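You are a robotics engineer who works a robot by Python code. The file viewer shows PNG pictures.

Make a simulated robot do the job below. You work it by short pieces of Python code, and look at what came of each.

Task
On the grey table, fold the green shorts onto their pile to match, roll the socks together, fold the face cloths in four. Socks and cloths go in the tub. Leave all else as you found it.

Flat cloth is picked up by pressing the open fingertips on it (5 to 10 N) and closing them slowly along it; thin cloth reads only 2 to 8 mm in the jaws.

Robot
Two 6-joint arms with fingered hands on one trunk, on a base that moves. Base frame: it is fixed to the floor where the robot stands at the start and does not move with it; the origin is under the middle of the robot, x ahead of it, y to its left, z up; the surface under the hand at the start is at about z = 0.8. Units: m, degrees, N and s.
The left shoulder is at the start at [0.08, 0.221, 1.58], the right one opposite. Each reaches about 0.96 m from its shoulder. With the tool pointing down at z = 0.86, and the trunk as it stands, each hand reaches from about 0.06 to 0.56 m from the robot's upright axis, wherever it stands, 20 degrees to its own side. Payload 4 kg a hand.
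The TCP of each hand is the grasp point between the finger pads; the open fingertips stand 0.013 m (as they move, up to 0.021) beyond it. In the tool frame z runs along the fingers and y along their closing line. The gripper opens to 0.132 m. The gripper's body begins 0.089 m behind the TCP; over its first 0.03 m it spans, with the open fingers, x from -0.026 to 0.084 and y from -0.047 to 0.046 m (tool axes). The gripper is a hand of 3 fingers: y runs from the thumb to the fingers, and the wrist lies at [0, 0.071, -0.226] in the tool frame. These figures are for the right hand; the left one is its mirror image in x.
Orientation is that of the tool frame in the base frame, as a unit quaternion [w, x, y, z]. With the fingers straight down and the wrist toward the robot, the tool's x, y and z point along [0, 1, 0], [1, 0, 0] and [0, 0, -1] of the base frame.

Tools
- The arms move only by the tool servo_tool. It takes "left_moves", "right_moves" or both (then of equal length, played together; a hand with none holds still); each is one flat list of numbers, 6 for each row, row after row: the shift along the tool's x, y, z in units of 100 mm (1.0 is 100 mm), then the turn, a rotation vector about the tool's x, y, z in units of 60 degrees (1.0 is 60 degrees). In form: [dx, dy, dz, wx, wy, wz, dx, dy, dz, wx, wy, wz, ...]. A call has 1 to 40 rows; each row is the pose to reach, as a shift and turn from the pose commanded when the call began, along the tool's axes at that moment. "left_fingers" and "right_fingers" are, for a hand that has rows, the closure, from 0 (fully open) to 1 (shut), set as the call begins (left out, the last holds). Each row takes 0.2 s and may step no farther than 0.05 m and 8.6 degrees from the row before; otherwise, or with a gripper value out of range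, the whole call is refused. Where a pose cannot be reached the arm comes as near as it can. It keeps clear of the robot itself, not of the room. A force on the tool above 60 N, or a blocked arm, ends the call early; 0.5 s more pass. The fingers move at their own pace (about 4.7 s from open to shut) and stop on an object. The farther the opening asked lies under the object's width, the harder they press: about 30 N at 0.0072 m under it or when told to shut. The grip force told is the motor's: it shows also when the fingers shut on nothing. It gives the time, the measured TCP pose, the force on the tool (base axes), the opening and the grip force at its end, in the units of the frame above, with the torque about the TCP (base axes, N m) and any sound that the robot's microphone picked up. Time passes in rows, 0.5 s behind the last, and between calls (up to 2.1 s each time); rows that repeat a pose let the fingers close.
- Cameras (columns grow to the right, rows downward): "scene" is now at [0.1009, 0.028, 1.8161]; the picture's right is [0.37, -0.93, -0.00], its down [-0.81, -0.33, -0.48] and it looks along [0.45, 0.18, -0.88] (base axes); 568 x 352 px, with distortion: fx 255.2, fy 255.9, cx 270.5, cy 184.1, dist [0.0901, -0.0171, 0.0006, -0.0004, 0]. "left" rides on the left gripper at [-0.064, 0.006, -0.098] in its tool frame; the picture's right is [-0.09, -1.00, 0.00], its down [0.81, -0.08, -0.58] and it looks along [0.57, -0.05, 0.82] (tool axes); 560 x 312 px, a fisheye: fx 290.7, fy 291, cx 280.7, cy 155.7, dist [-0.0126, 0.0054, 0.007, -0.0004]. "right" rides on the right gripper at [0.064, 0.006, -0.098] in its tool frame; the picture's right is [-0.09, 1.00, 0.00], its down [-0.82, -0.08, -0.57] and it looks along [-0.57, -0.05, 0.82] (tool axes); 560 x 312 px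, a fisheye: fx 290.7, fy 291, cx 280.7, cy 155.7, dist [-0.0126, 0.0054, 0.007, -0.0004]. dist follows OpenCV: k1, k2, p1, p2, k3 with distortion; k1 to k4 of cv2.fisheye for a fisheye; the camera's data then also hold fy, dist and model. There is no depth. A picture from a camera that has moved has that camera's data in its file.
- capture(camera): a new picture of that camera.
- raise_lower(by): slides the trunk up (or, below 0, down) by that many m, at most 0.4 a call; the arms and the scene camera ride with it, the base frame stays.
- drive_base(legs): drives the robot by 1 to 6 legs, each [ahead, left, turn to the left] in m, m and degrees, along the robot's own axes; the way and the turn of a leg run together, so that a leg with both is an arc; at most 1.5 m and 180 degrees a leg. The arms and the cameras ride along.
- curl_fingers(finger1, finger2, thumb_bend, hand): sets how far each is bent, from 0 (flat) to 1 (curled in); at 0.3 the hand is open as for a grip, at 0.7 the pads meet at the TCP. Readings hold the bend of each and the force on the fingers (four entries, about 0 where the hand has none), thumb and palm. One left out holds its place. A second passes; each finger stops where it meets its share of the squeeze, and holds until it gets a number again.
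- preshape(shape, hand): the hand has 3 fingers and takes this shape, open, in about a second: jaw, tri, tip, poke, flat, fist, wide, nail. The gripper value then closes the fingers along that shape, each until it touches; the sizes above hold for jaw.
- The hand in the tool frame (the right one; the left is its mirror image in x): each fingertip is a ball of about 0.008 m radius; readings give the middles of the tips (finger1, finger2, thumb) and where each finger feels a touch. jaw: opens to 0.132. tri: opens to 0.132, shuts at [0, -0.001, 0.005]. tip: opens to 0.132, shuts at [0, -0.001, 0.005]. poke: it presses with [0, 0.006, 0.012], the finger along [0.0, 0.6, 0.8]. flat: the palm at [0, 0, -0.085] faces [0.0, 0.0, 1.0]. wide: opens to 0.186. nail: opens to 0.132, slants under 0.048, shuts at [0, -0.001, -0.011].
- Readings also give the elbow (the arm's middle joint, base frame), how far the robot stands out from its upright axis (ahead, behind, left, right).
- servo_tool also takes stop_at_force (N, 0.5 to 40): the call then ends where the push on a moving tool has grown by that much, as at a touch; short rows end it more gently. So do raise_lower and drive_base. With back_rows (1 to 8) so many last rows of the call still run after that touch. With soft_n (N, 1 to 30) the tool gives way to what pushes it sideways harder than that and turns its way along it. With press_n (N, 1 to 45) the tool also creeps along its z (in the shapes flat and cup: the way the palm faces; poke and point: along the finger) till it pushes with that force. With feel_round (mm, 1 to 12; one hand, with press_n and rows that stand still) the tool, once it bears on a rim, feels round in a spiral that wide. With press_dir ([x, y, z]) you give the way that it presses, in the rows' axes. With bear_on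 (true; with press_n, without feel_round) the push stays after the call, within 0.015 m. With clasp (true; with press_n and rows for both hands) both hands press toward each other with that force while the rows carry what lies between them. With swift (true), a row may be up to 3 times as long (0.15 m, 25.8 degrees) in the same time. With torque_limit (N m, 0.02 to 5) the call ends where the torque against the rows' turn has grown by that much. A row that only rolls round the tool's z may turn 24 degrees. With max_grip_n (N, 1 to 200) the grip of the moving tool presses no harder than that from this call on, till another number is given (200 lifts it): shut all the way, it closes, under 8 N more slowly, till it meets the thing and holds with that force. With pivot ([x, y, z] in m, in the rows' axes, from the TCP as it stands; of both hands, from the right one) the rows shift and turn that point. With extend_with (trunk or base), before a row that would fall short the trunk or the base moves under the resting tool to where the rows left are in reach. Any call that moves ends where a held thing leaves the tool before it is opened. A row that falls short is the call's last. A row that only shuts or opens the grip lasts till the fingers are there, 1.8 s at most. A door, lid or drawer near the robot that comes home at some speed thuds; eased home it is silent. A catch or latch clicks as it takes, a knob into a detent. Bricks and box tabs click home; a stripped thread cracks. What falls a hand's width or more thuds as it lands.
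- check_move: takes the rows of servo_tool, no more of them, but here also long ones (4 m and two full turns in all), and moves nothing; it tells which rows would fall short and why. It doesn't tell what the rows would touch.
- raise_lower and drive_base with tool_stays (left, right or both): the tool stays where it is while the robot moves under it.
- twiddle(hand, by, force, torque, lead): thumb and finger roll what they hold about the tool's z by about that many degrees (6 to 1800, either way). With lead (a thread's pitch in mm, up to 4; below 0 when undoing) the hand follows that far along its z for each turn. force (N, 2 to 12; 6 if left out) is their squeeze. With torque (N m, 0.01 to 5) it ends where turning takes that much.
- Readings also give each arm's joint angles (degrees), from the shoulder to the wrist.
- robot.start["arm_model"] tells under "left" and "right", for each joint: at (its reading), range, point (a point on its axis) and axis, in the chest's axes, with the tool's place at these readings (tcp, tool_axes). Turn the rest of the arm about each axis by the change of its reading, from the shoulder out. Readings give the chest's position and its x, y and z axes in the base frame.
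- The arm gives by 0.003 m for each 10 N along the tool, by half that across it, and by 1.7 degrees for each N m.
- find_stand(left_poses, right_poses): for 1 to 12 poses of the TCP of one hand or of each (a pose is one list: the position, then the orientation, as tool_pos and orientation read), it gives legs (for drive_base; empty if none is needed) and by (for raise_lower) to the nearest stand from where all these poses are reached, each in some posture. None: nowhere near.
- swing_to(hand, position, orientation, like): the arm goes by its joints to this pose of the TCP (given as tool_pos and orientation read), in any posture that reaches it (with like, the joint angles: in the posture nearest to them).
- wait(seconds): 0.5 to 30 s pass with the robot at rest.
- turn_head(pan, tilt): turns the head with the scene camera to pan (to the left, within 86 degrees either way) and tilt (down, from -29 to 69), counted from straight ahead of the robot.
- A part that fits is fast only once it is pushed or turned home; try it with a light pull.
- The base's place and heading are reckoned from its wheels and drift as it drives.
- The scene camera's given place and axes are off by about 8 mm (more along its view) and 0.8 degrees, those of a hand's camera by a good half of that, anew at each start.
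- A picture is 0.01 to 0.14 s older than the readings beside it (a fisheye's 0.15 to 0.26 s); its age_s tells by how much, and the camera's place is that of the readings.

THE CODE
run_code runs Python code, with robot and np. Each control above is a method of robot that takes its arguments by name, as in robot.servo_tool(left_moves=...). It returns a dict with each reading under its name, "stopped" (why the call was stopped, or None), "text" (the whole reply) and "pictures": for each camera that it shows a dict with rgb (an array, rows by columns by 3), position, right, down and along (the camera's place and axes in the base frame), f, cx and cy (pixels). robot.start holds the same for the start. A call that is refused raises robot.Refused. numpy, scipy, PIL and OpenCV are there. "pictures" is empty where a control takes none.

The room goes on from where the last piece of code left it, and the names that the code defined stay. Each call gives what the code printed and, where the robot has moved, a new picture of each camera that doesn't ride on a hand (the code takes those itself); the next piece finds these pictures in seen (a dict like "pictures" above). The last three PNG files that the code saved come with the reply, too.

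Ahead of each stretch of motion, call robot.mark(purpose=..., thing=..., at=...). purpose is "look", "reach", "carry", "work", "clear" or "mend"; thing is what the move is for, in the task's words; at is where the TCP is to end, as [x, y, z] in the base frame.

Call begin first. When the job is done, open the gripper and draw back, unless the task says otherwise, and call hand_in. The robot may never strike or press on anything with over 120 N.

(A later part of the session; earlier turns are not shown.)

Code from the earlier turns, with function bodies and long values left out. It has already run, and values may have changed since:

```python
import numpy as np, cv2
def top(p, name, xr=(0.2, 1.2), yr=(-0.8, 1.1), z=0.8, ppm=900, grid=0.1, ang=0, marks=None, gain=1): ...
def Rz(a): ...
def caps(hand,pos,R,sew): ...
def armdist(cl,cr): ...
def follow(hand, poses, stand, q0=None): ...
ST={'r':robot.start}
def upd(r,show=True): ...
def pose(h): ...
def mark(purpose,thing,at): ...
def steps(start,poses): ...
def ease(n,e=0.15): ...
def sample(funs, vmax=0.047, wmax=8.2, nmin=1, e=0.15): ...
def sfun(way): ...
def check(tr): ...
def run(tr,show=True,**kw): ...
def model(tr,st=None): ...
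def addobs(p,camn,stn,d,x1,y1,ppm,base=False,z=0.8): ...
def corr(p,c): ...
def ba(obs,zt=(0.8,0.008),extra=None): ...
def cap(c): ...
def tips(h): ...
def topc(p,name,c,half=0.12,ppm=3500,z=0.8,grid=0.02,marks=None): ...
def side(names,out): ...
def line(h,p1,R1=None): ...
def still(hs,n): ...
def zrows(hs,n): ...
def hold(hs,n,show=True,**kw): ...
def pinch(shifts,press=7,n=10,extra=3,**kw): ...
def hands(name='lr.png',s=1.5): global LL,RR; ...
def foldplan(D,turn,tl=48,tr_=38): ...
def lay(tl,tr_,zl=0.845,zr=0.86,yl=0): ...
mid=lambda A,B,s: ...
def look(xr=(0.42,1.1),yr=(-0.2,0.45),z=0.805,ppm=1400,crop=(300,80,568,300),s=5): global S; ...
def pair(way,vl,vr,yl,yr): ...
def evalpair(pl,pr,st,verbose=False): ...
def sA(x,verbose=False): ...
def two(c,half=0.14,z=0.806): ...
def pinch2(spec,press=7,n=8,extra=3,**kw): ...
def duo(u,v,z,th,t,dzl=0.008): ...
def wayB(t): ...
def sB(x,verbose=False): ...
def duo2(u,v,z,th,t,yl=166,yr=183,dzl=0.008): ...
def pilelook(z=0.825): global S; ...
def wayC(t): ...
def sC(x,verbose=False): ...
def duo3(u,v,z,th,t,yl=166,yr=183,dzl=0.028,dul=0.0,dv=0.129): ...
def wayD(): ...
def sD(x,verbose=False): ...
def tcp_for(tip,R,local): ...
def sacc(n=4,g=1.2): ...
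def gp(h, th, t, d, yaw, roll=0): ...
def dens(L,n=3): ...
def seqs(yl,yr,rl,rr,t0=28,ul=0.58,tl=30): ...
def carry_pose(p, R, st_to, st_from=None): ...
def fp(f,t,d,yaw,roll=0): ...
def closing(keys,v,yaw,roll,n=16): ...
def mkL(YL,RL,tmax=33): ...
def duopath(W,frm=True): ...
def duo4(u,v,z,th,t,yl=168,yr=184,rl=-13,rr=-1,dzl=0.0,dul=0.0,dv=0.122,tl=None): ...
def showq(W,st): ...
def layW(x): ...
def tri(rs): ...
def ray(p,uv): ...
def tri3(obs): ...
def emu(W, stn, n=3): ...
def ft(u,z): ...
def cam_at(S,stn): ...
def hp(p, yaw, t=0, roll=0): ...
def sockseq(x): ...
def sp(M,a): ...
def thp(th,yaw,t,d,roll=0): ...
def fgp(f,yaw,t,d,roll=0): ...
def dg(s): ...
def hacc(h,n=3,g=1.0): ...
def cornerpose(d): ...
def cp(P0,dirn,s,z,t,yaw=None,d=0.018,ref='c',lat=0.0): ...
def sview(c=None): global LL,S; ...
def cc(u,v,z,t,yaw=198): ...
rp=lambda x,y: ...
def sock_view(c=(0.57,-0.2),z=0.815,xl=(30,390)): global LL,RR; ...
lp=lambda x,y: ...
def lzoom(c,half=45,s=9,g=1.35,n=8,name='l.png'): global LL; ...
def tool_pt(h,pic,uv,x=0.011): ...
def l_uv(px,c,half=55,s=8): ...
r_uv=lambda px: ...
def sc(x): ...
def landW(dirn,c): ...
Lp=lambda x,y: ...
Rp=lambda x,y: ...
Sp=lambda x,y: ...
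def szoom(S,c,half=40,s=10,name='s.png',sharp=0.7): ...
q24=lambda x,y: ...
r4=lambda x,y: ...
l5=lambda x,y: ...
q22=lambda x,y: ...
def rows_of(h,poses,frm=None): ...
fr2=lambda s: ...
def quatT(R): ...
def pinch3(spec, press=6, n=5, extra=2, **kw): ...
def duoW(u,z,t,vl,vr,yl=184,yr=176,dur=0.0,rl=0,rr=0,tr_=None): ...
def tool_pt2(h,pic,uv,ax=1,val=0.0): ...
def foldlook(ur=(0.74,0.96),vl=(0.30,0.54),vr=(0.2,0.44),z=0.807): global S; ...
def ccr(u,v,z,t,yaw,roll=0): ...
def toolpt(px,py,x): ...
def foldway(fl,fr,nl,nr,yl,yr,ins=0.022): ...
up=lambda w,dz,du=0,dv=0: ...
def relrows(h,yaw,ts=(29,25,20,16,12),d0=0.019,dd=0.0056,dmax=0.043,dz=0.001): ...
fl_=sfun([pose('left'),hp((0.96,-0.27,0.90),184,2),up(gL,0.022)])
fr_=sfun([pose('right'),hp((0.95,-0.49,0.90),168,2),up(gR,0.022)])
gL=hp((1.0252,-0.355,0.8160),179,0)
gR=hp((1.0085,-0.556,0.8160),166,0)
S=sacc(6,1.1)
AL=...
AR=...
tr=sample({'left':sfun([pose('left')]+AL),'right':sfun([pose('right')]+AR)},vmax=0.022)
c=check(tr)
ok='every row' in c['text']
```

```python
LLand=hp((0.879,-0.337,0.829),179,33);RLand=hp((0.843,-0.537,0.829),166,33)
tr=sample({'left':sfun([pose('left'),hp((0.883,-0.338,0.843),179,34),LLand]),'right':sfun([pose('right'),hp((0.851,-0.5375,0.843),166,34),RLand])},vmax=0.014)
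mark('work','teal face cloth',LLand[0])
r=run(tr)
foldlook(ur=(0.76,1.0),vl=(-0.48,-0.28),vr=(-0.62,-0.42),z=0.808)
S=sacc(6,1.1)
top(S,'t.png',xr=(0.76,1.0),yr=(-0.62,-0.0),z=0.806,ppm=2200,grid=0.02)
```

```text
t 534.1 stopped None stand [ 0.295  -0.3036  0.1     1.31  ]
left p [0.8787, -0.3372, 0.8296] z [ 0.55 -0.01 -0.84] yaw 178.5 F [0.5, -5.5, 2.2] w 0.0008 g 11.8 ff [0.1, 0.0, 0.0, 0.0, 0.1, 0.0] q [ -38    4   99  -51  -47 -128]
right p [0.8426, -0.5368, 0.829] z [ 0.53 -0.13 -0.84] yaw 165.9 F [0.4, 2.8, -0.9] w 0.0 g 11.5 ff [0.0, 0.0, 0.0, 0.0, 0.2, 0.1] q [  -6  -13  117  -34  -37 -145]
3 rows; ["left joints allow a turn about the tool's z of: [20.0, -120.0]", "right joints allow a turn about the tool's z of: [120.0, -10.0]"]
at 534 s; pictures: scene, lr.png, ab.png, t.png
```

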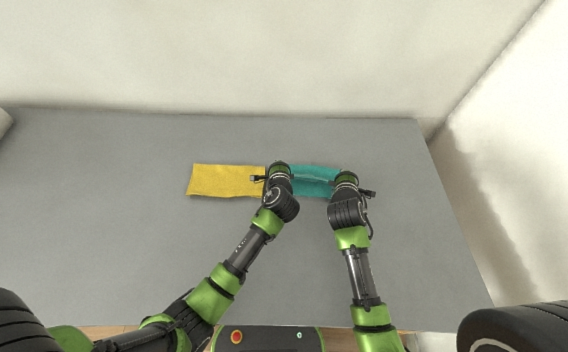

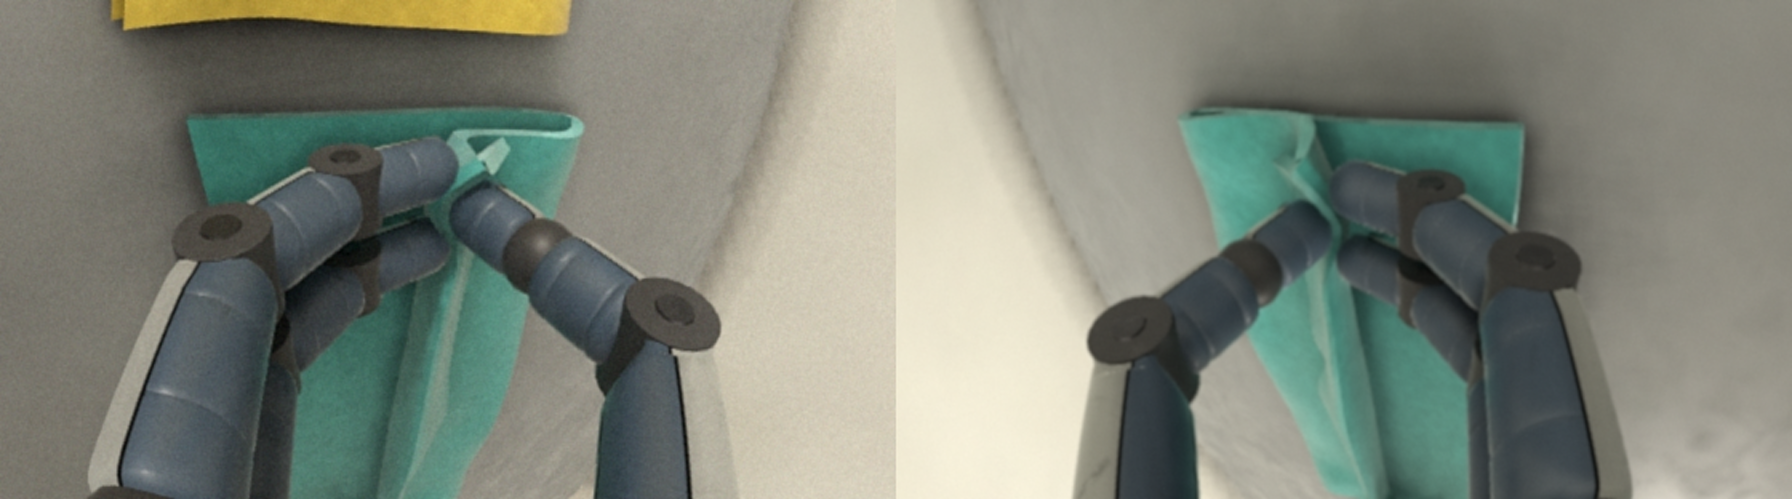

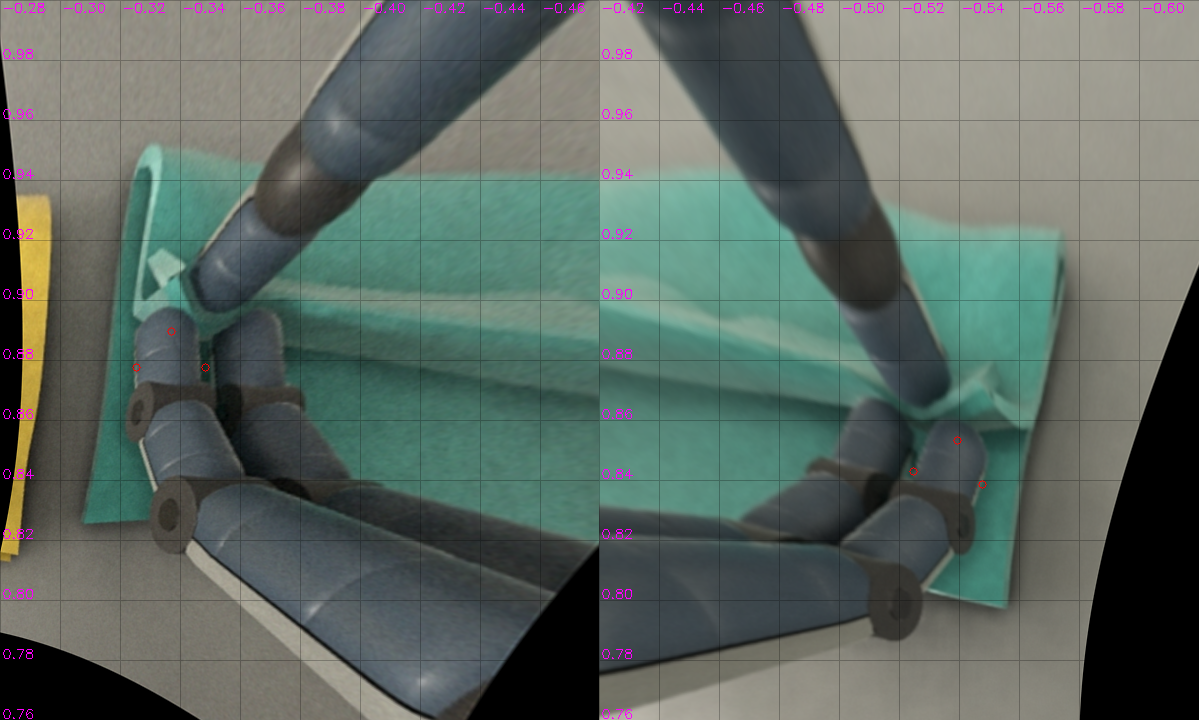

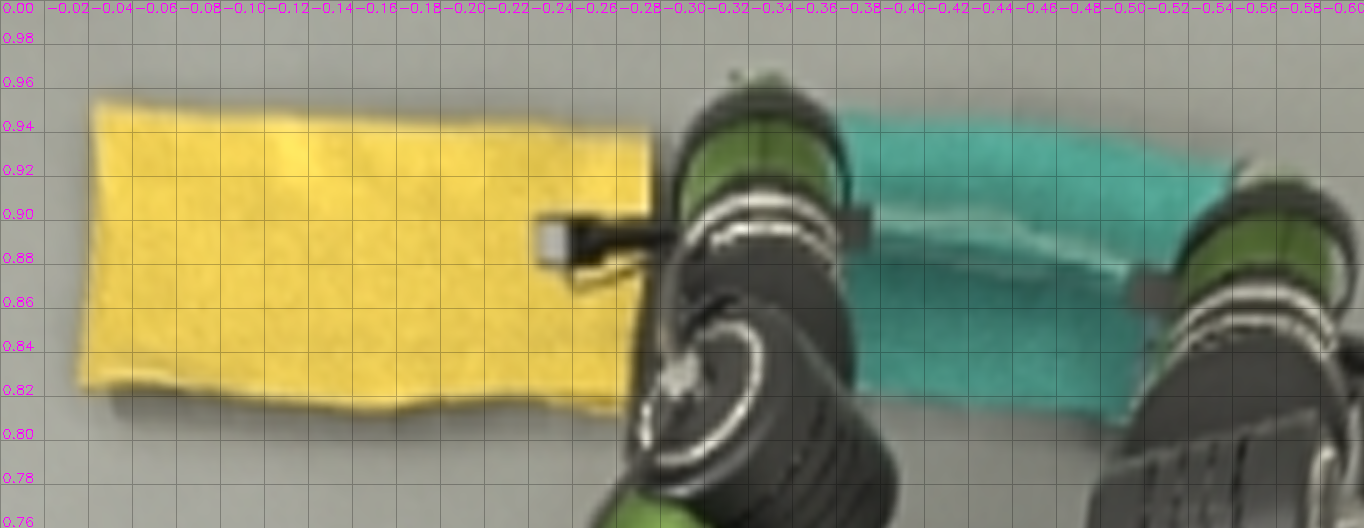

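```python
def ikm(h,p,R,st,q0=None):
    m,Q,C=follow(h,[(p,R)],st,q0);return m,(None if Q is None else np.round(Q[0])),C
for zc in (1.31,1.36,1.40):
    st=(0.295,-0.3036,0.1,zc)
    a=ikm('left',*hp((0.880,-0.165,0.816),268,0),st,np.array([0,20,100,-30,-100,-80]));b=ikm('right',*hp((0.873,-0.44,0.816),84,0),st,np.array([0,20,100,-30,-100,-80]))
    print(zc,a[:2],b[:2],armdist(caps('left',*a[2][0]),caps('right',*b[2][0])))
    for z,t in ((0.90,-8),(0.96,-10),(1.03,-5)):
        a=ikm('left',*hp((0.880,-0.165,z),268,t),st,np.array([0,20,100,-30,-100,-80]));b=ikm('right',*hp((0.873,-0.44,z),84,t),st,np.array([0,20,100,-30,-100,-80]))
        print('   ',z,t,a[:2],b[:2])
```

```text
1.31 (np.float64(3.5592145027237194), array([ -17.,   25.,   81.,  -42., -111.,  -89.])) (np.float64(-1.5901301461036752), array([ -17.,   25.,   80.,  -41., -117.,  -82.])) 0.0234636937645683
    0.9 -8 (np.float64(-5.8807206845593925), array([ -13.,   28.,   92.,  -37., -121.,  -98.])) (np.float64(-10.480629252636902), array([ -14.,   27.,   93.,  -38., -125.,  -91.]))
    0.96 -10 (np.float64(-12.561896024932011), array([ -12.,   32.,   97.,  -38., -128., -104.])) (np.float64(-16.964915484546538), array([ -13.,   31.,   97.,  -39., -132.,  -97.]))
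    1.03 -5 (np.float64(-17.82602791480511), array([ -15.,   38.,   98.,  -50., -133., -114.])) (np.float64(-22.335842690801), array([ -15.,   38.,   98.,  -52., -137., -108.]))
1.36 (np.float64(9.543736847521416), array([ -17.,   24.,   74.,  -40., -105.,  -84.])) (np.float64(4.471514528412683), array([ -17.,   24.,   73.,  -39., -111.,  -77.])) 0.0234636937645683
    0.9 -8 (np.float64(-0.04587145641448842), array([ -13.,   25.,   88.,  -35., -115.,  -93.])) (np.float64(-4.658345102557604), array([ -14.,   25.,   88.,  -35., -120.,  -86.]))
    0.96 -10 (np.float64(-7.110598432470411), array([ -12.,   28.,   94.,  -35., -122.,  -99.])) (np.float64(-11.5591566100765), array([ -13.,   28.,   94.,  -36., -127.,  -92.]))
    1.03 -5 (np.float64(-13.629406555470155), array([ -15.,   34.,   97.,  -46., -129., -107.])) (np.float64(-18.30466327614363), array([ -15.,   34.,   96.,  -47., -133., -102.]))
1.4 (np.float64(14.772949877248493), array([ -17.,   24.,   67.,  -39., -100.,  -79.])) (np.float64(9.812203007596963), array([ -17.,   25.,   66.,  -38., -105.,  -72.])) 0.0234636937645683
    0.9 -8 (np.float64(4.931091619834788), array([ -13.,   23.,   83.,  -34., -110.,  -90.])) (np.float64(0.32996819903630126), array([ -14.,   23.,   84.,  -33., -115.,  -82.]))
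    0.96 -10 (np.float64(-2.4172673760544683), array([ -12.,   26.,   90.,  -34., -117.,  -95.])) (np.float64(-6.877416421259753), array([ -13.,   25.,   91.,  -34., -122.,  -88.]))
    1.03 -5 (np.float64(-9.84289525401654), array([ -15.,   30.,   94.,  -43., -125., -103.])) (np.float64(-14.604300579185235), array([ -15.,   31.,   94.,  -44., -130.,  -96.]))
at 534 s; pictures: none, as the robot has not moved
```

```python
def relsweep(h,yaw):
    th=tips(h)[2];dv=np.array([np.cos(np.radians(175)),np.sin(np.radians(175)),0])
    ts=(30,26,21,16,11,7,4,2,1);sw=(0,0,0.004,0.011,0.020,0.030,0.040,0.047,0.050);dz=(0,0.0005,0.0015,0.003,0.004,0.006,0.009,0.015,0.024)
    return [thp(th+dv*s+np.array([0,0,z]),yaw,t,min(0.053,0.019+0.0056*(i+0.5))) for i,(t,s,z) in enumerate(zip(ts,sw,dz))]
tr={'left':relsweep('left',179),'right':relsweep('right',165.5)}
model(tr);c=check(tr);ok='every row' in c['text'];print(ok)
if ok:
    mark('clear','teal face cloth',tr['left'][-1][0]+np.array([0,0,0.085]))
    r=run(tr,left_fingers=0.72,right_fingers=0.72)
    hands('p.png',s=1.6)
    r=robot.raise_lower(by=0.085);upd(r)
    foldlook(ur=(0.76,1.0),vl=(-0.60,-0.28),vr=(-0.62,-0.28),z=0.808)
    S=sacc(6,1.1)
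    top(S,'t.png',xr=(0.76,1.0),yr=(-0.62,-0.0),z=0.806,ppm=2200,grid=0.02)
```

```text
left 9 margin 20.7 (array([ -37.,    6.,   99.,  -46.,  -83., -151.]), array([ -34.,   14.,  105.,  -21.,  -49., -132.])) zmin 0.83
right 9 margin 6.6 (array([  -6.,  -11.,  117.,  -30.,  -83., -165.]), array([  -3.,   -2.,  124.,  -11.,  -41., -149.])) zmin 0.83
armdist 0.052
check: every row is in reach
left fingertips at the last pose, as now bent (base frame): [[0.858, -0.152, 0.855], [0.861, -0.176, 0.854], [0.875, -0.161, 0.855]]
right fingertips at the last pose, as now bent (base frame): [[0.861, -0.376, 0.853], [0.862, -0.352, 0.853], [0.879, -0.365, 0.854]]
True
t 536.4 stopped None stand [ 0.2951 -0.3036  0.1     1.31  ]
left p [0.8136, -0.3317, 0.8588] z [ 0.01 -0.01 -1.  ] yaw 179.4 F [1.0, -1.4, 0.3] w 0.0379 g 0.0 ff [0.0, 0.0, 0.0, 0.0, 0.0, 0.1] q [ -34   13  106  -21  -83 -151]
right p [0.7772, -0.5292, 0.8581] z [ 0.01 -0.   -1.  ] yaw 165.2 F [0.3, -0.3, 0.3] w 0.0382 g 0.0 ff [0.1, 0.0, 0.0, 0.0, 0.0, 0.0] q [  -3   -3  125  -12  -83 -165]
9 rows; ["left joints allow a turn about the tool's z of: [20.0, -60.0]", "right joints allow a turn about the tool's z of: [70.0, 0.0]"]
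t 538.1 stopped None stand [ 0.295  -0.3036  0.1     1.3951]
left p [0.8143, -0.3314, 0.9435] z [ 0.01 -0.   -1.  ] yaw 179.4 F [0.9, -0.8, 0.9] w 0.0379 g 0.0 ff [0.0, 0.0, 0.1, 0.0, 0.0, 0.0] q [ -34   13  106  -21  -83 -151]
right p [0.778, -0.5293, 0.9423] z [ 0.01 -0.01 -1.  ] yaw 165.2 F [0.5, -0.2, -0.2] w 0.0382 g 0.0 ff [0.0, 0.0, 0.0, 0.0, 0.1, 0.0] q [  -3   -3  125  -12  -83 -165]
at 538 s; pictures: scene, lr.png, ab.png, t.png
```

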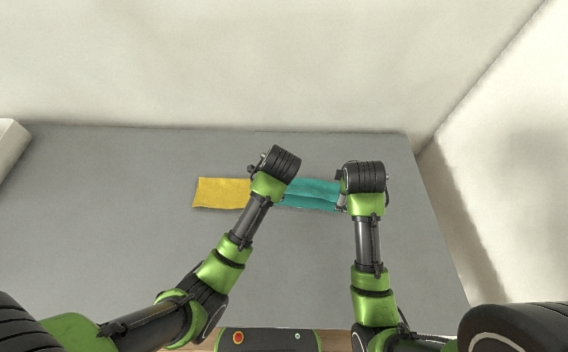

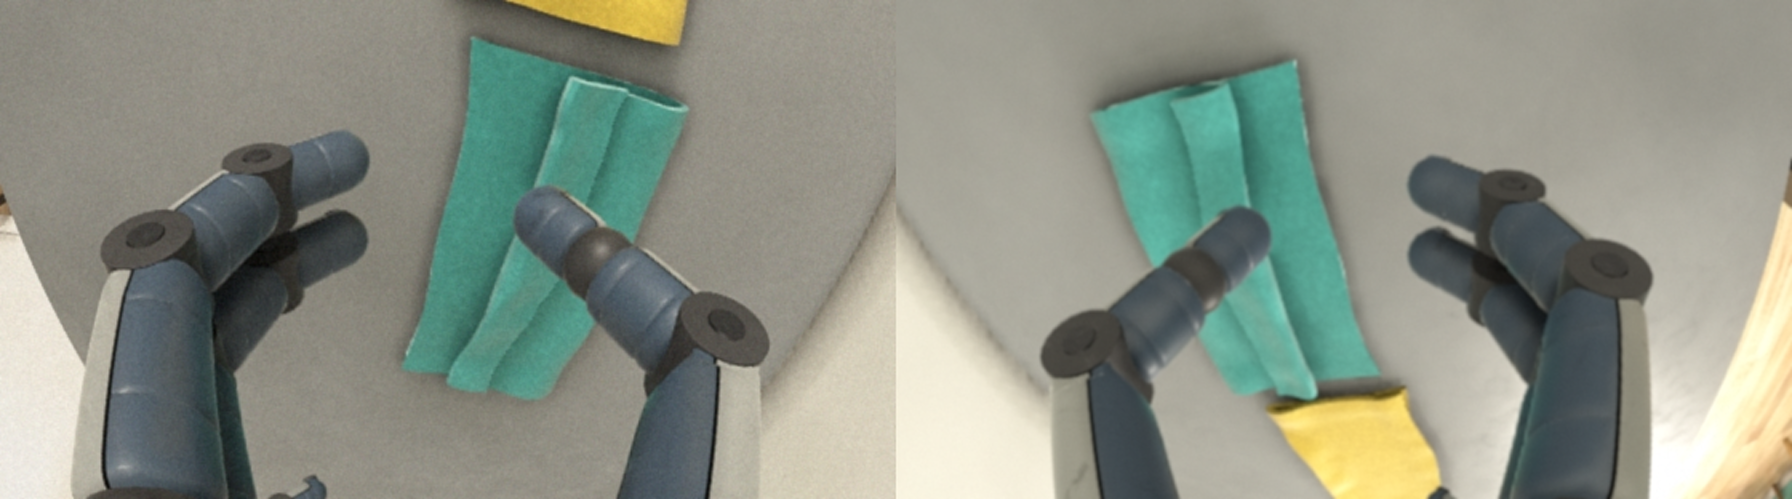

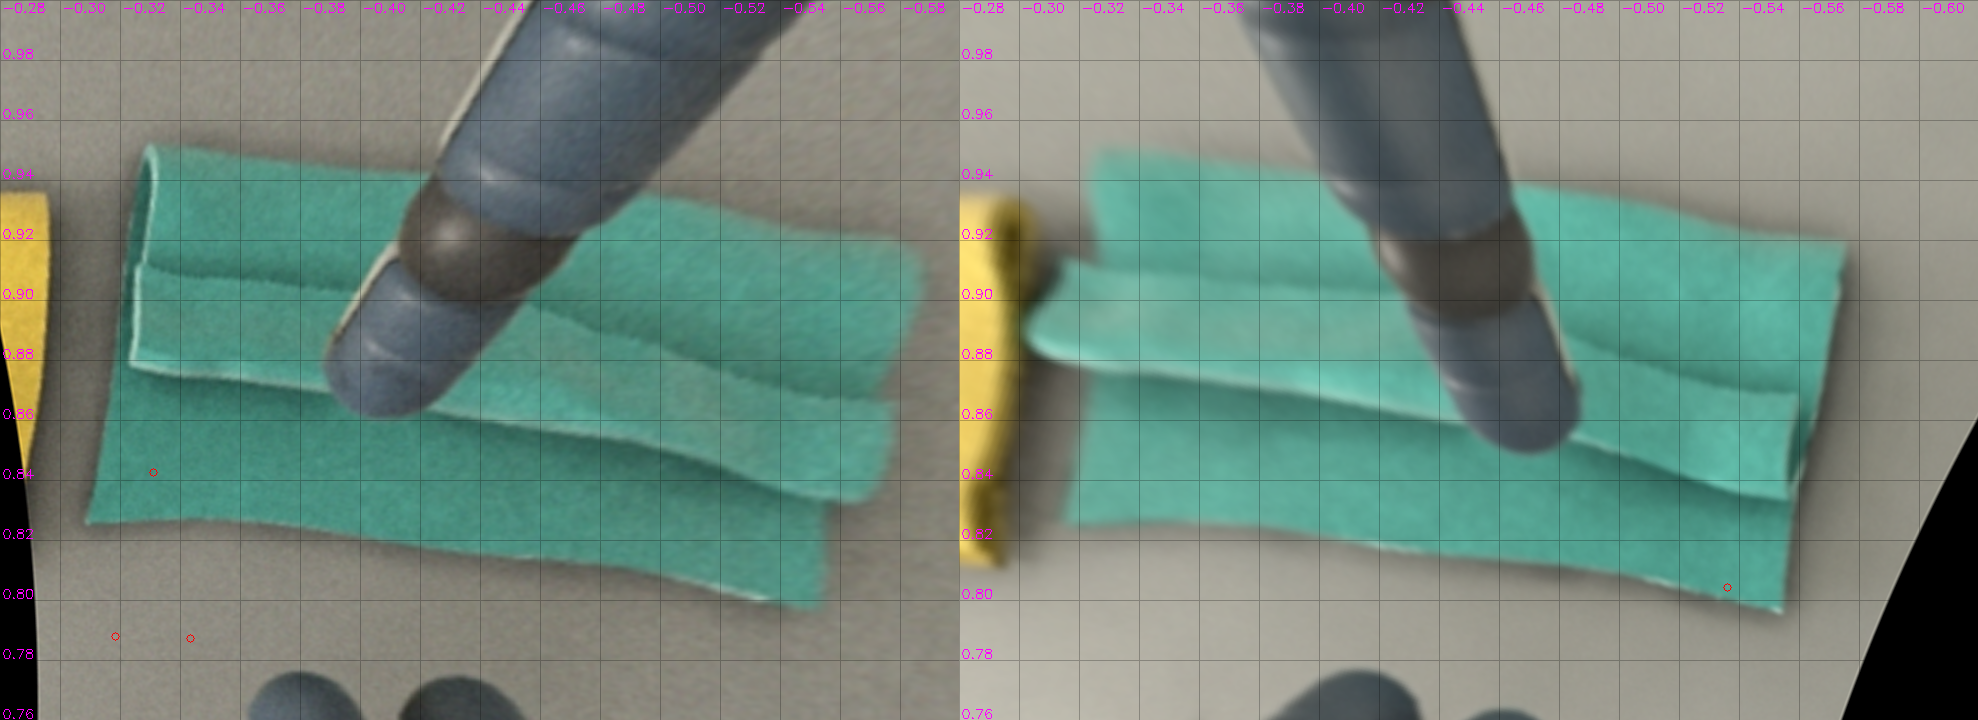

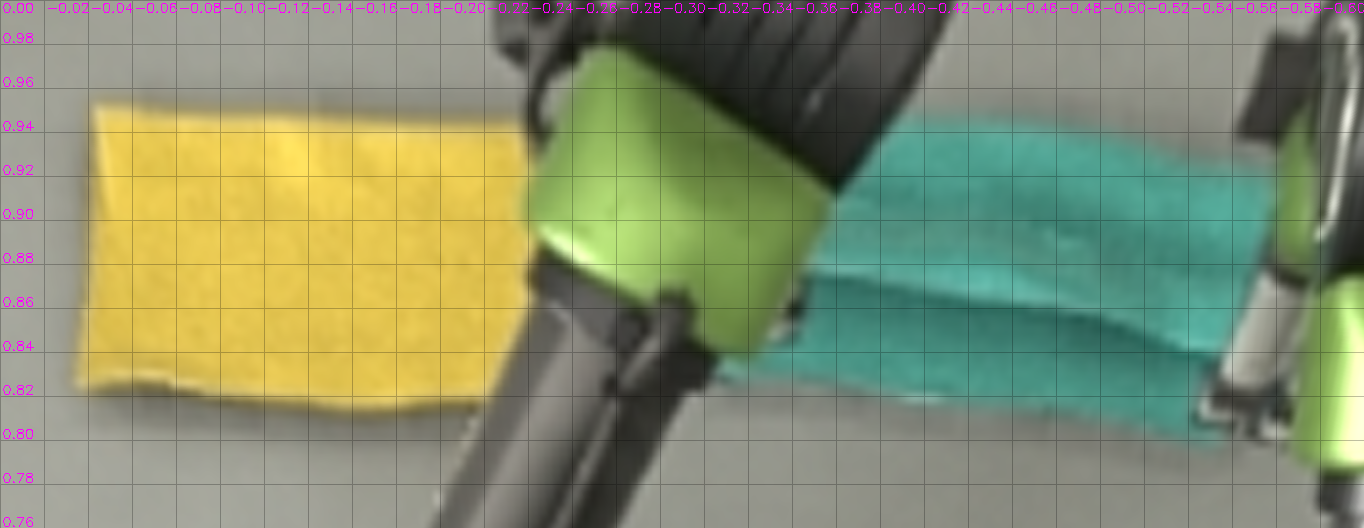

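```python
thL=np.array([0.921,-0.350,0.8168]);thR=np.array([0.883,-0.536,0.8168])
gl=thp(thL+[0,0,0.02],181,-9,0.075);gr=thp(thR+[0,0,0.02],166,-9,0.075)
tr=sample({'left':sfun([pose('left'),(0.35*pose('left')[0]+0.65*gl[0]+[0,0,0.004],mid(pose('left')[1],gl[1],0.6)),gl]),'right':sfun([pose('right'),(0.35*pose('right')[0]+0.65*gr[0]+[0,0,0.004],mid(pose('right')[1],gr[1],0.6)),gr])},vmax=0.03,nmin=5)
model(tr);c=check(tr);ok='every row' in c['text'];print(ok)
if ok:
    mark('mend','teal face cloth',thp(thL,181,-9,0.075)[0])
    r=run(tr,left_fingers=0.55,right_fingers=0.55)
    print(tips('left'),tips('right'),r['left_fingertips'])
    foldlook(ur=(0.78,0.98),vl=(-0.48,-0.28),vr=(-0.62,-0.42),z=0.817)
```

```text
left 5 margin 21.5 (array([ -33.,   15.,   69.,  -20.,  -81., -151.]), array([ -29.,   27.,  100.,  -16.,  -70., -148.])) zmin 0.847
right 5 margin 7.0 (array([  -2.,   -0.,   94.,  -11.,  -81., -165.]), array([  -1.,   10.,  119.,   -8.,  -74., -165.])) zmin 0.847
armdist 0.061
check: every row is in reach
left fingertips at the last pose, as now bent (base frame): [[0.907, -0.163, 0.845], [0.912, -0.186, 0.846], [0.963, -0.163, 0.839]]
right fingertips at the last pose, as now bent (base frame): [[0.908, -0.359, 0.847], [0.909, -0.335, 0.847], [0.963, -0.349, 0.839]]
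True
t 539.7 stopped None stand [ 0.2951 -0.3036  0.1     1.3951]
left p [0.8842, -0.3515, 0.8473] z [-0.16  0.   -0.99] yaw -179.2 F [1.0, -1.0, 0.0] w 0.0594 g 0.0 ff [0.1, 0.1, 0.0, 0.0, 0.0, 0.0] q [ -30   26   71  -16  -71 -148]
right p [0.848, -0.5274, 0.8474] z [-0.15  0.04 -0.99] yaw 166.2 F [0.0, 0.2, 0.7] w 0.0592 g 0.1 ff [0.1, 0.0, 0.0, 0.0, 0.1, 0.0] q [  -1    9   96   -8  -75 -165]
5 rows; ["left joints allow a turn about the tool's z of: [20.0, -90.0]", "right joints allow a turn about the tool's z of: [90.0, 0.0]"]
[[ 0.8455 -0.34    0.8489]
 [ 0.8457 -0.3637  0.8481]
 [ 0.9219 -0.3507  0.8365]] [[ 0.8086 -0.5303  0.8482]
 [ 0.8143 -0.5072  0.8487]
 [ 0.8844 -0.536   0.8382]] [[-0.0121, 0.0383, 0.0046], [0.0116, 0.0383, 0.0053], [-0.0003, -0.039, 0.0047]]
at 540 s; pictures: scene, lr.png, ab.png
```

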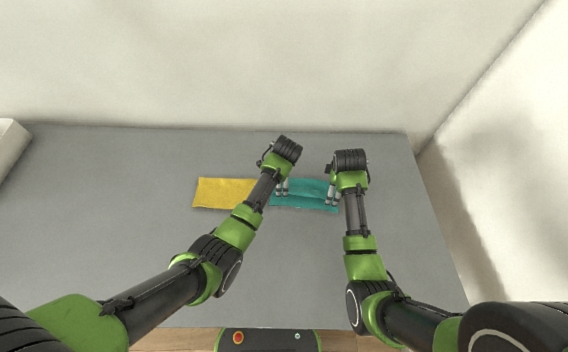

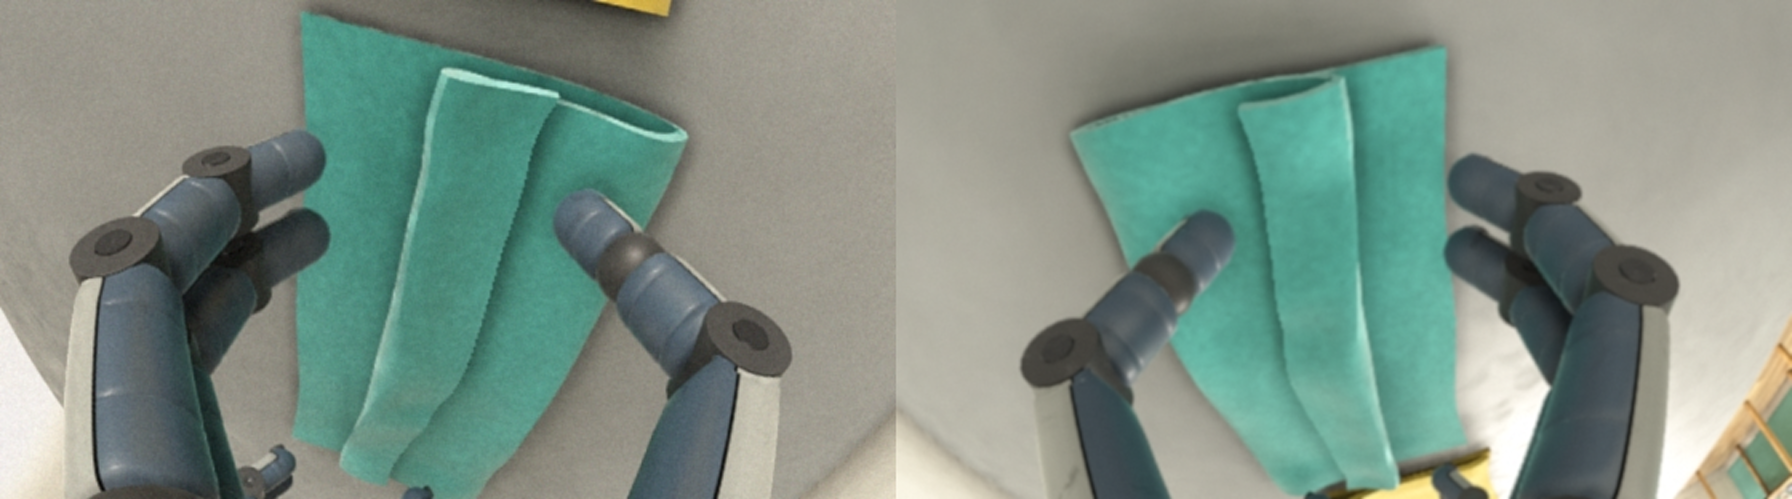

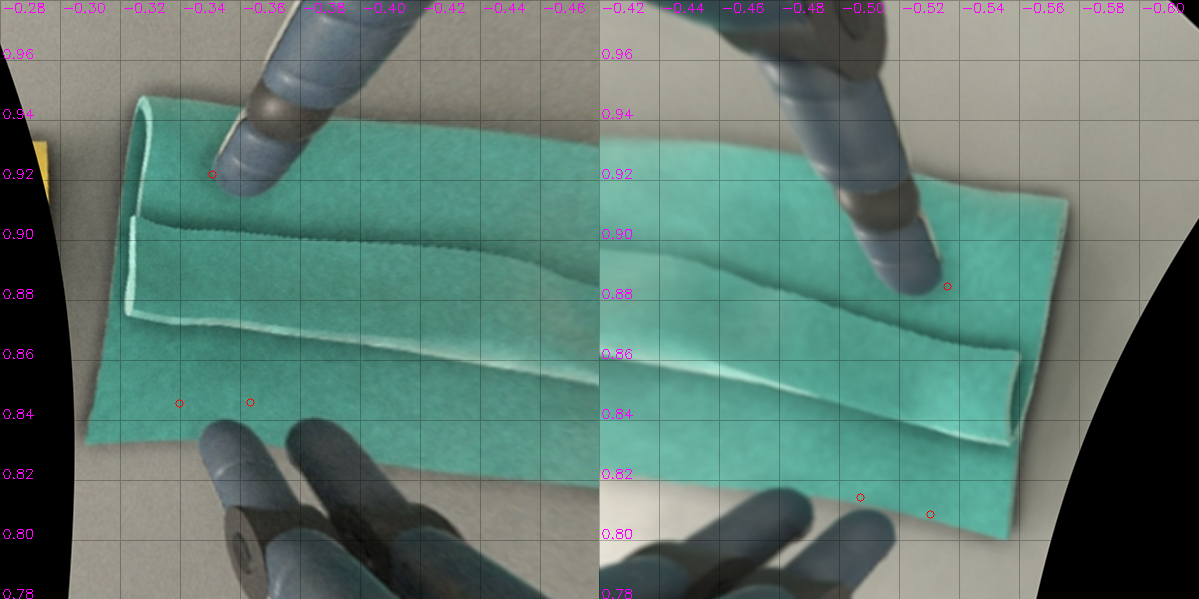

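```python
dv=np.array([np.cos(np.radians(173)),np.sin(np.radians(173)),0])
def thway(h,hem,yaw,pts,t=-9):
    loc=np.array(ST['r'][h+'_fingertips'][2]);R=hp((0,0,0),yaw,t)[1]
    return [(tcp_for(np.array([hem[0],hem[1],z])+dv*s,R,loc),R) for s,z in pts]
pts=[(-0.016,0.824),(-0.011,0.8172),(0.002,0.8163),(0.014,0.8167),(0.026,0.819)]
tr=sample({'left':sfun([pose('left')]+thway('left',(0.903,-0.349),181,pts)),'right':sfun([pose('right')]+thway('right',(0.866,-0.534),166,pts))},vmax=0.009)
model(tr)
mark('mend','teal face cloth',tr['left'][-1][0])
r=run(tr)
print(tips('left'),tips('right'))
foldlook(ur=(0.78,0.98),vl=(-0.48,-0.28),vr=(-0.62,-0.42),z=0.812)
```

```text
left 7 margin 24.3 (array([ -31.,   20.,   68.,  -17.,  -71., -148.]), array([ -29.,   27.,   78.,  -16.,  -68., -146.])) zmin 0.827
right 7 margin 6.9 (array([  -2.,    3.,   93.,   -8.,  -73., -165.]), array([  -1.,   10.,  100.,   -8.,  -71., -164.])) zmin 0.826
armdist 0.06
t 541.7 stopped None stand [ 0.295  -0.3036  0.1     1.3951]
left p [0.839, -0.3463, 0.8291] z [-0.16 -0.01 -0.99] yaw -178.7 F [2.6, -0.4, 0.3] w 0.0594 g 0.0 ff [0.1, 0.0, 0.0, 0.0, 0.1, 0.0] q [ -32   19   79  -17  -72 -146]
right p [0.804, -0.5221, 0.8282] z [-0.15  0.04 -0.99] yaw 165.7 F [0.6, 0.2, 1.1] w 0.0589 g 0.0 ff [0.1, 0.0, 0.0, 0.0, 0.0, 0.0] q [  -2    2  101   -9  -73 -163]
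7 rows; ["left joints allow a turn about the tool's z of: [20.0, -100.0]", "right joints allow a turn about the tool's z of: [80.0, 0.0]"]
[[ 0.8002 -0.3351  0.8306]
 [ 0.8006 -0.3588  0.83  ]
 [ 0.8768 -0.3452  0.8182]] [[ 0.7646 -0.5246  0.8289]
 [ 0.7704 -0.5016  0.8293]
 [ 0.8403 -0.531   0.8191]]
at 542 s; pictures: scene, lr.png, ab.png
```

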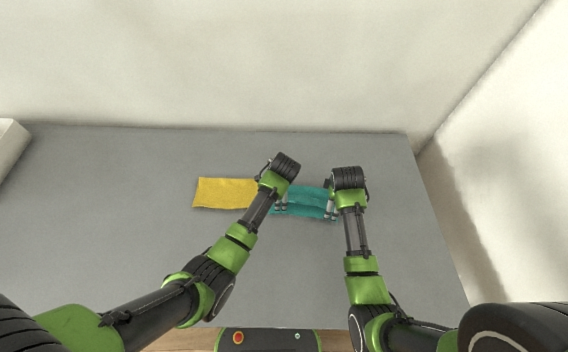

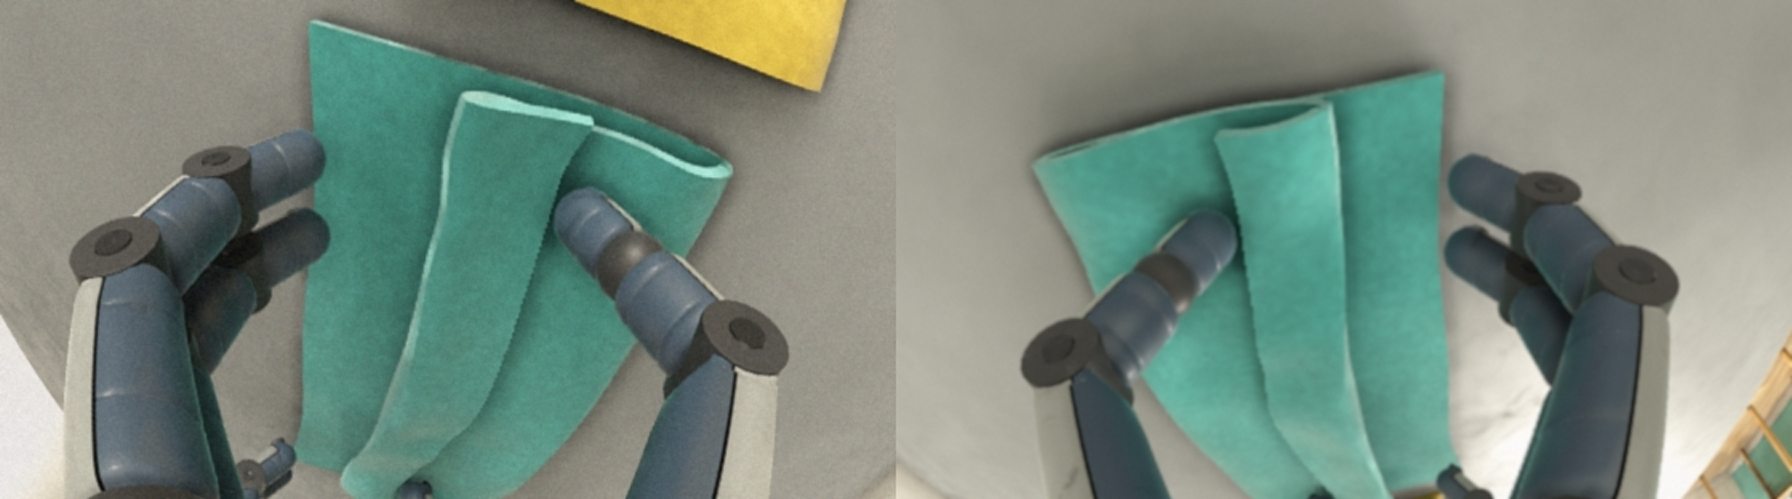

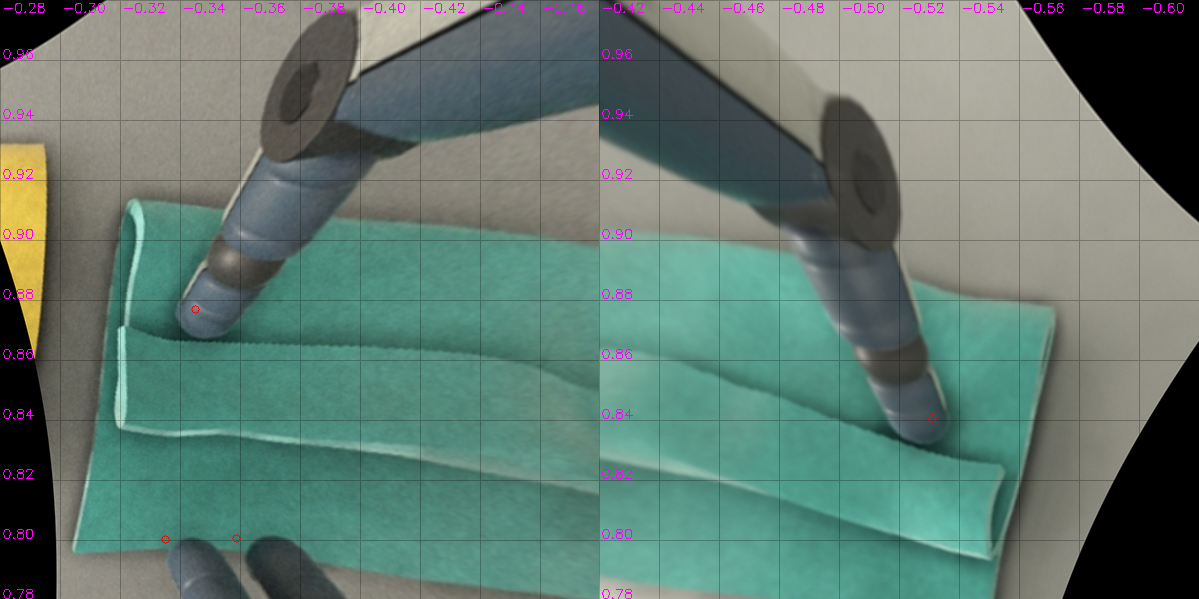

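```python
def arcway(h,pts):
    p,R=pose(h);return [(p,R)]+[(p+dv*s+np.array([0,0,z]),R) for s,z in pts]
pts=[(0.004,0.0005),(0.010,0.007),(0.018,0.015)]
tr=sample({'left':sfun(arcway('left',pts)),'right':sfun(arcway('right',pts))},vmax=0.006)
mark('mend','teal face cloth',tr['left'][-1][0])
r=run(tr,show=False)
print(tips('left'),tips('right'))
foldlook(ur=(0.74,0.94),vl=(-0.48,-0.28),vr=(-0.62,-0.42),z=0.812)
```

```text
5 rows; ["left joints allow a turn about the tool's z of: [20.0, -80.0]", "right joints allow a turn about the tool's z of: [80.0, 0.0]"]
[[ 0.7822 -0.3332  0.8461]
 [ 0.7826 -0.3569  0.8455]
 [ 0.8587 -0.3438  0.8343]] [[ 0.7463 -0.5224  0.8437]
 [ 0.7521 -0.4993  0.8441]
 [ 0.8217 -0.5287  0.8332]]
at 543 s; pictures: scene, lr.png, ab.png
```

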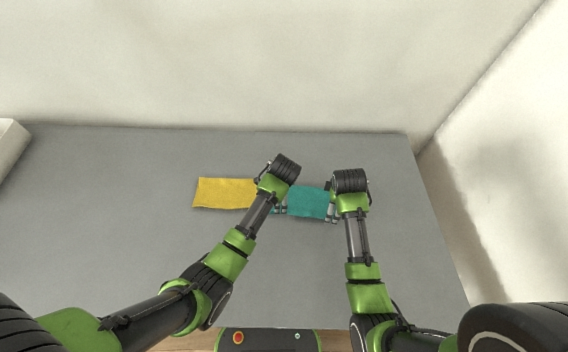

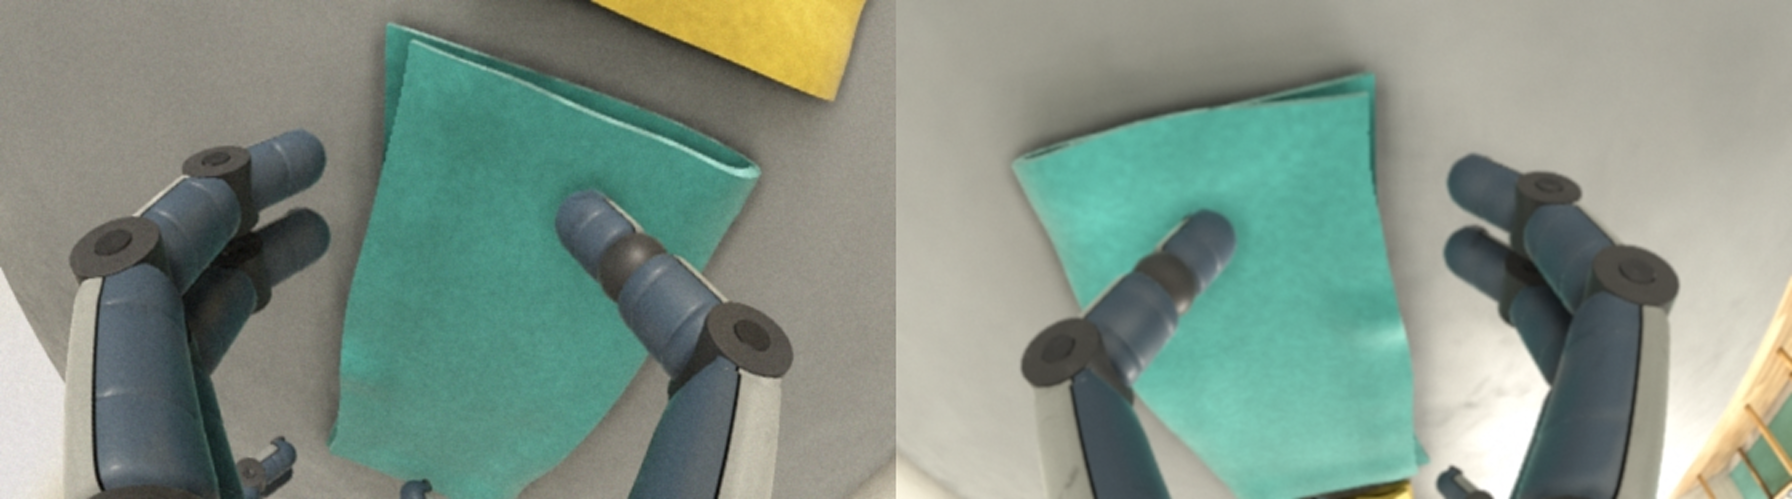

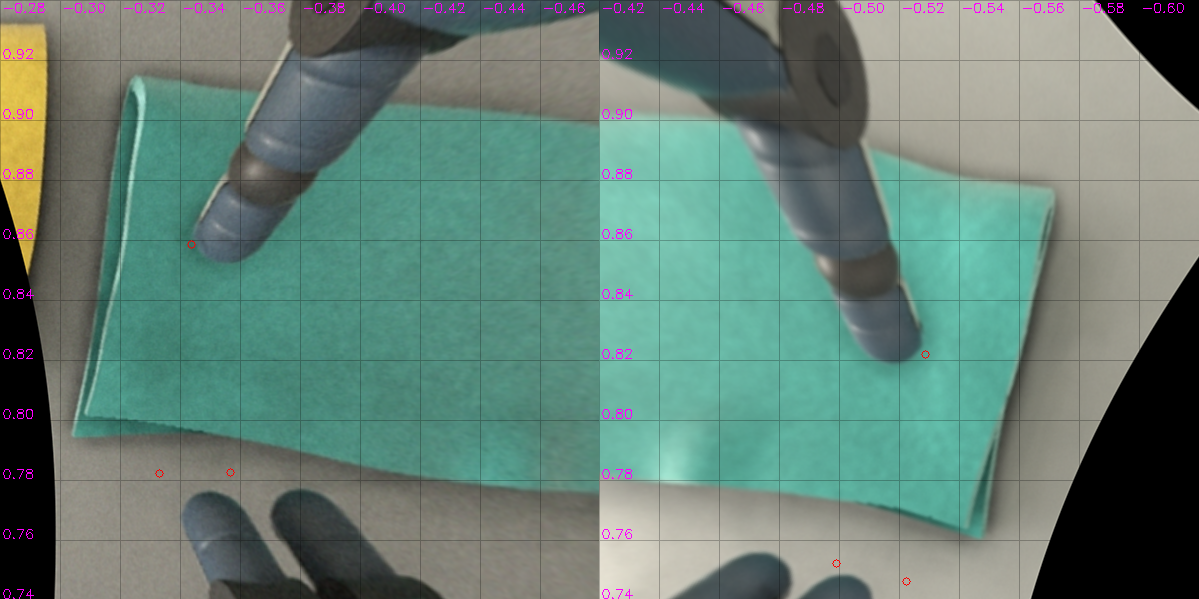

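```python
def layL(zoff=0.012,yaw=274,u=1.035):
    return [ccr(u,0.815,1.035,10,yaw,-7),ccr(u,0.83,0.985,18,yaw,-7),ccr(u,0.852,0.925+zoff,22,yaw,-7),ccr(u,0.815,0.885+zoff,22,yaw,-7),ccr(u,0.775,0.853+zoff,16,yaw,-7),ccr(u,0.735,0.838+zoff,4,yaw,-7)]
def layR(yaw=188,v=0.785,roll=0):
    return [ccr(1.04,v-0.01,1.05,18,yaw,roll),ccr(1.06,v,0.995,24,yaw,roll),ccr(1.09,v+0.004,0.955,28,yaw,roll),ccr(1.055,v,0.915,28,yaw,roll),ccr(1.015,v-0.005,0.885,24,yaw,roll),ccr(0.98,v-0.01,0.872,18,yaw,roll)]
for st in [(0.295,0.57,0,1.395),(0.295,0.57,0,1.33),(0.295,0.55,0,1.31),(0.285,0.54,6,1.395),(0.285,0.54,6,1.33)]:
    print(st)
    for h,Wy,q0 in (('left',layL(),[0,30,70,-40,-90,-90]),('right',layR(),[-30,30,70,-40,-60,-140])):
        m,Q,C=follow(h,dens(Wy,2),st,np.array(q0))
        if Q is None: print('  ',h,'unreachable');continue
        E=np.array([Rz(st[2])@c[2][1]+np.array([st[0],st[1],st[3]]) for c in C])
        print('  ',h,round(m,1),np.round(Q.min(0)),np.round(Q.max(0)),'elbow',np.round(E[E[:,2].argmin()],3))
```

```text
(0.295, 0.57, 0, 1.395)
   left unreachable
   right unreachable
(0.295, 0.57, 0, 1.33)
   left 6.0 [ -13.   49.   29.  -63. -109.  -98.] [ -8.  55.  62. -44. -94. -70.] elbow [0.677 0.747 1.115]
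   right -7.5 [ -41.   42.   14.  -62.  -60. -148.] [ -37.   67.   53.  -29.  -31. -110.] elbow [0.582 0.531 1.078]
(0.295, 0.55, 0, 1.31)
   left 5.8 [ -11.   49.   38.  -63. -109. -101.] [ -6.  54.  63. -44. -97. -76.] elbow [0.677 0.736 1.093]
   right unreachable
(0.285, 0.54, 6, 1.395)
   left unreachable
   right unreachable
(0.285, 0.54, 6, 1.33)
   left unreachable
   right unreachable
at 543 s; pictures: none, as the robot has not moved
```

```python
def ev(h,Wy,st):
    q0=np.array([0,30,70,-40,-90,-90] if h=='left' else [-30,30,70,-40,-60,-140])
    m,Q,C=follow(h,dens(Wy,2),st,q0)
    if Q is None: return -99,None,None
    E=np.array([Rz(st[2])@c[2][1]+np.array([st[0],st[1],st[3]]) for c in C])
    return round(float(m),1),Q,np.round(E[E[:,2].argmin()],3)
for zc in (1.31,1.26,1.21):
    for v0,hd,u0 in ((0.40,0,0.295),(0.50,0,0.295),(0.57,0,0.295),(0.50,8,0.29),(0.55,8,0.29),(0.48,15,0.28)):
        st=(u0,v0,hd,zc)
        a=ev('left',layL(u=1.03,yaw=270),st);b=ev('right',layR(190),st);b2=ev('right',layR(195,roll=8),st);b3=ev('right',layR(195,roll=-8),st)
        print(st,'L',a[0],a[2],'R',b[0],b[2],b2[0],b3[0])
```

```text
(0.295, 0.4, 0, 1.31) L 16.8 [0.658 0.631 1.067] R -99 None -99 -99
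(0.295, 0.5, 0, 1.31) L 10.1 [0.66  0.702 1.069] R -99 None -99 -99
(0.295, 0.57, 0, 1.31) L 6.3 [0.664 0.748 1.077] R 7.5 [0.582 0.528 1.055] 12.8 -3.5
(0.29, 0.5, 8, 1.31) L 3.1 [0.658 0.715 1.118] R -99 None 9.6 -99
(0.29, 0.55, 8, 1.31) L -99 None R 19.3 [0.591 0.519 1.042] 13.9 14.0
(0.28, 0.48, 15, 1.31) L -99 None R -99 None 15.9 -99
(0.295, 0.4, 0, 1.26) L 13.5 [0.661 0.631 1.02 ] R -99 None -99 -99
(0.295, 0.5, 0, 1.26) L 7.1 [0.663 0.684 1.025] R -99 None -99 -99
(0.295, 0.57, 0, 1.26) L 3.4 [0.669 0.739 1.036] R 16.9 [0.585 0.531 1.01 ] 11.7 11.5
(0.29, 0.5, 8, 1.26) L 10.9 [0.66  0.705 1.072] R 0.9 [0.605 0.506 1.032] 17.5 -99
(0.29, 0.55, 8, 1.26) L 8.4 [0.663 0.74  1.08 ] R 18.2 [0.595 0.523 0.998] 12.7 13.4
(0.28, 0.48, 15, 1.26) L -99 None R 9.4 [0.611 0.501 1.025] 18.1 -2.6
(0.295, 0.4, 0, 1.21) L 10.7 [0.669 0.631 0.98 ] R -99 None -99 -99
(0.295, 0.5, 0, 1.21) L 4.6 [0.67  0.684 0.984] R -99 None -0.3 -99
(0.295, 0.57, 0, 1.21) L 1.1 [0.675 0.729 0.997] R 16.3 [0.592 0.537 0.971] 10.9 11.5
(0.29, 0.5, 8, 1.21) L 8.5 [0.663 0.691 1.029] R 10.1 [0.61  0.511 0.992] 16.2 -0.3
(0.29, 0.55, 8, 1.21) L 6.0 [0.665 0.721 1.039] R 16.3 [0.603 0.531 0.959] 11.7 11.2
(0.28, 0.48, 15, 1.21) L -99 None R 15.8 [0.616 0.506 0.985] 16.8 8.6
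at 543 s; pictures: none, as the robot has not moved
```

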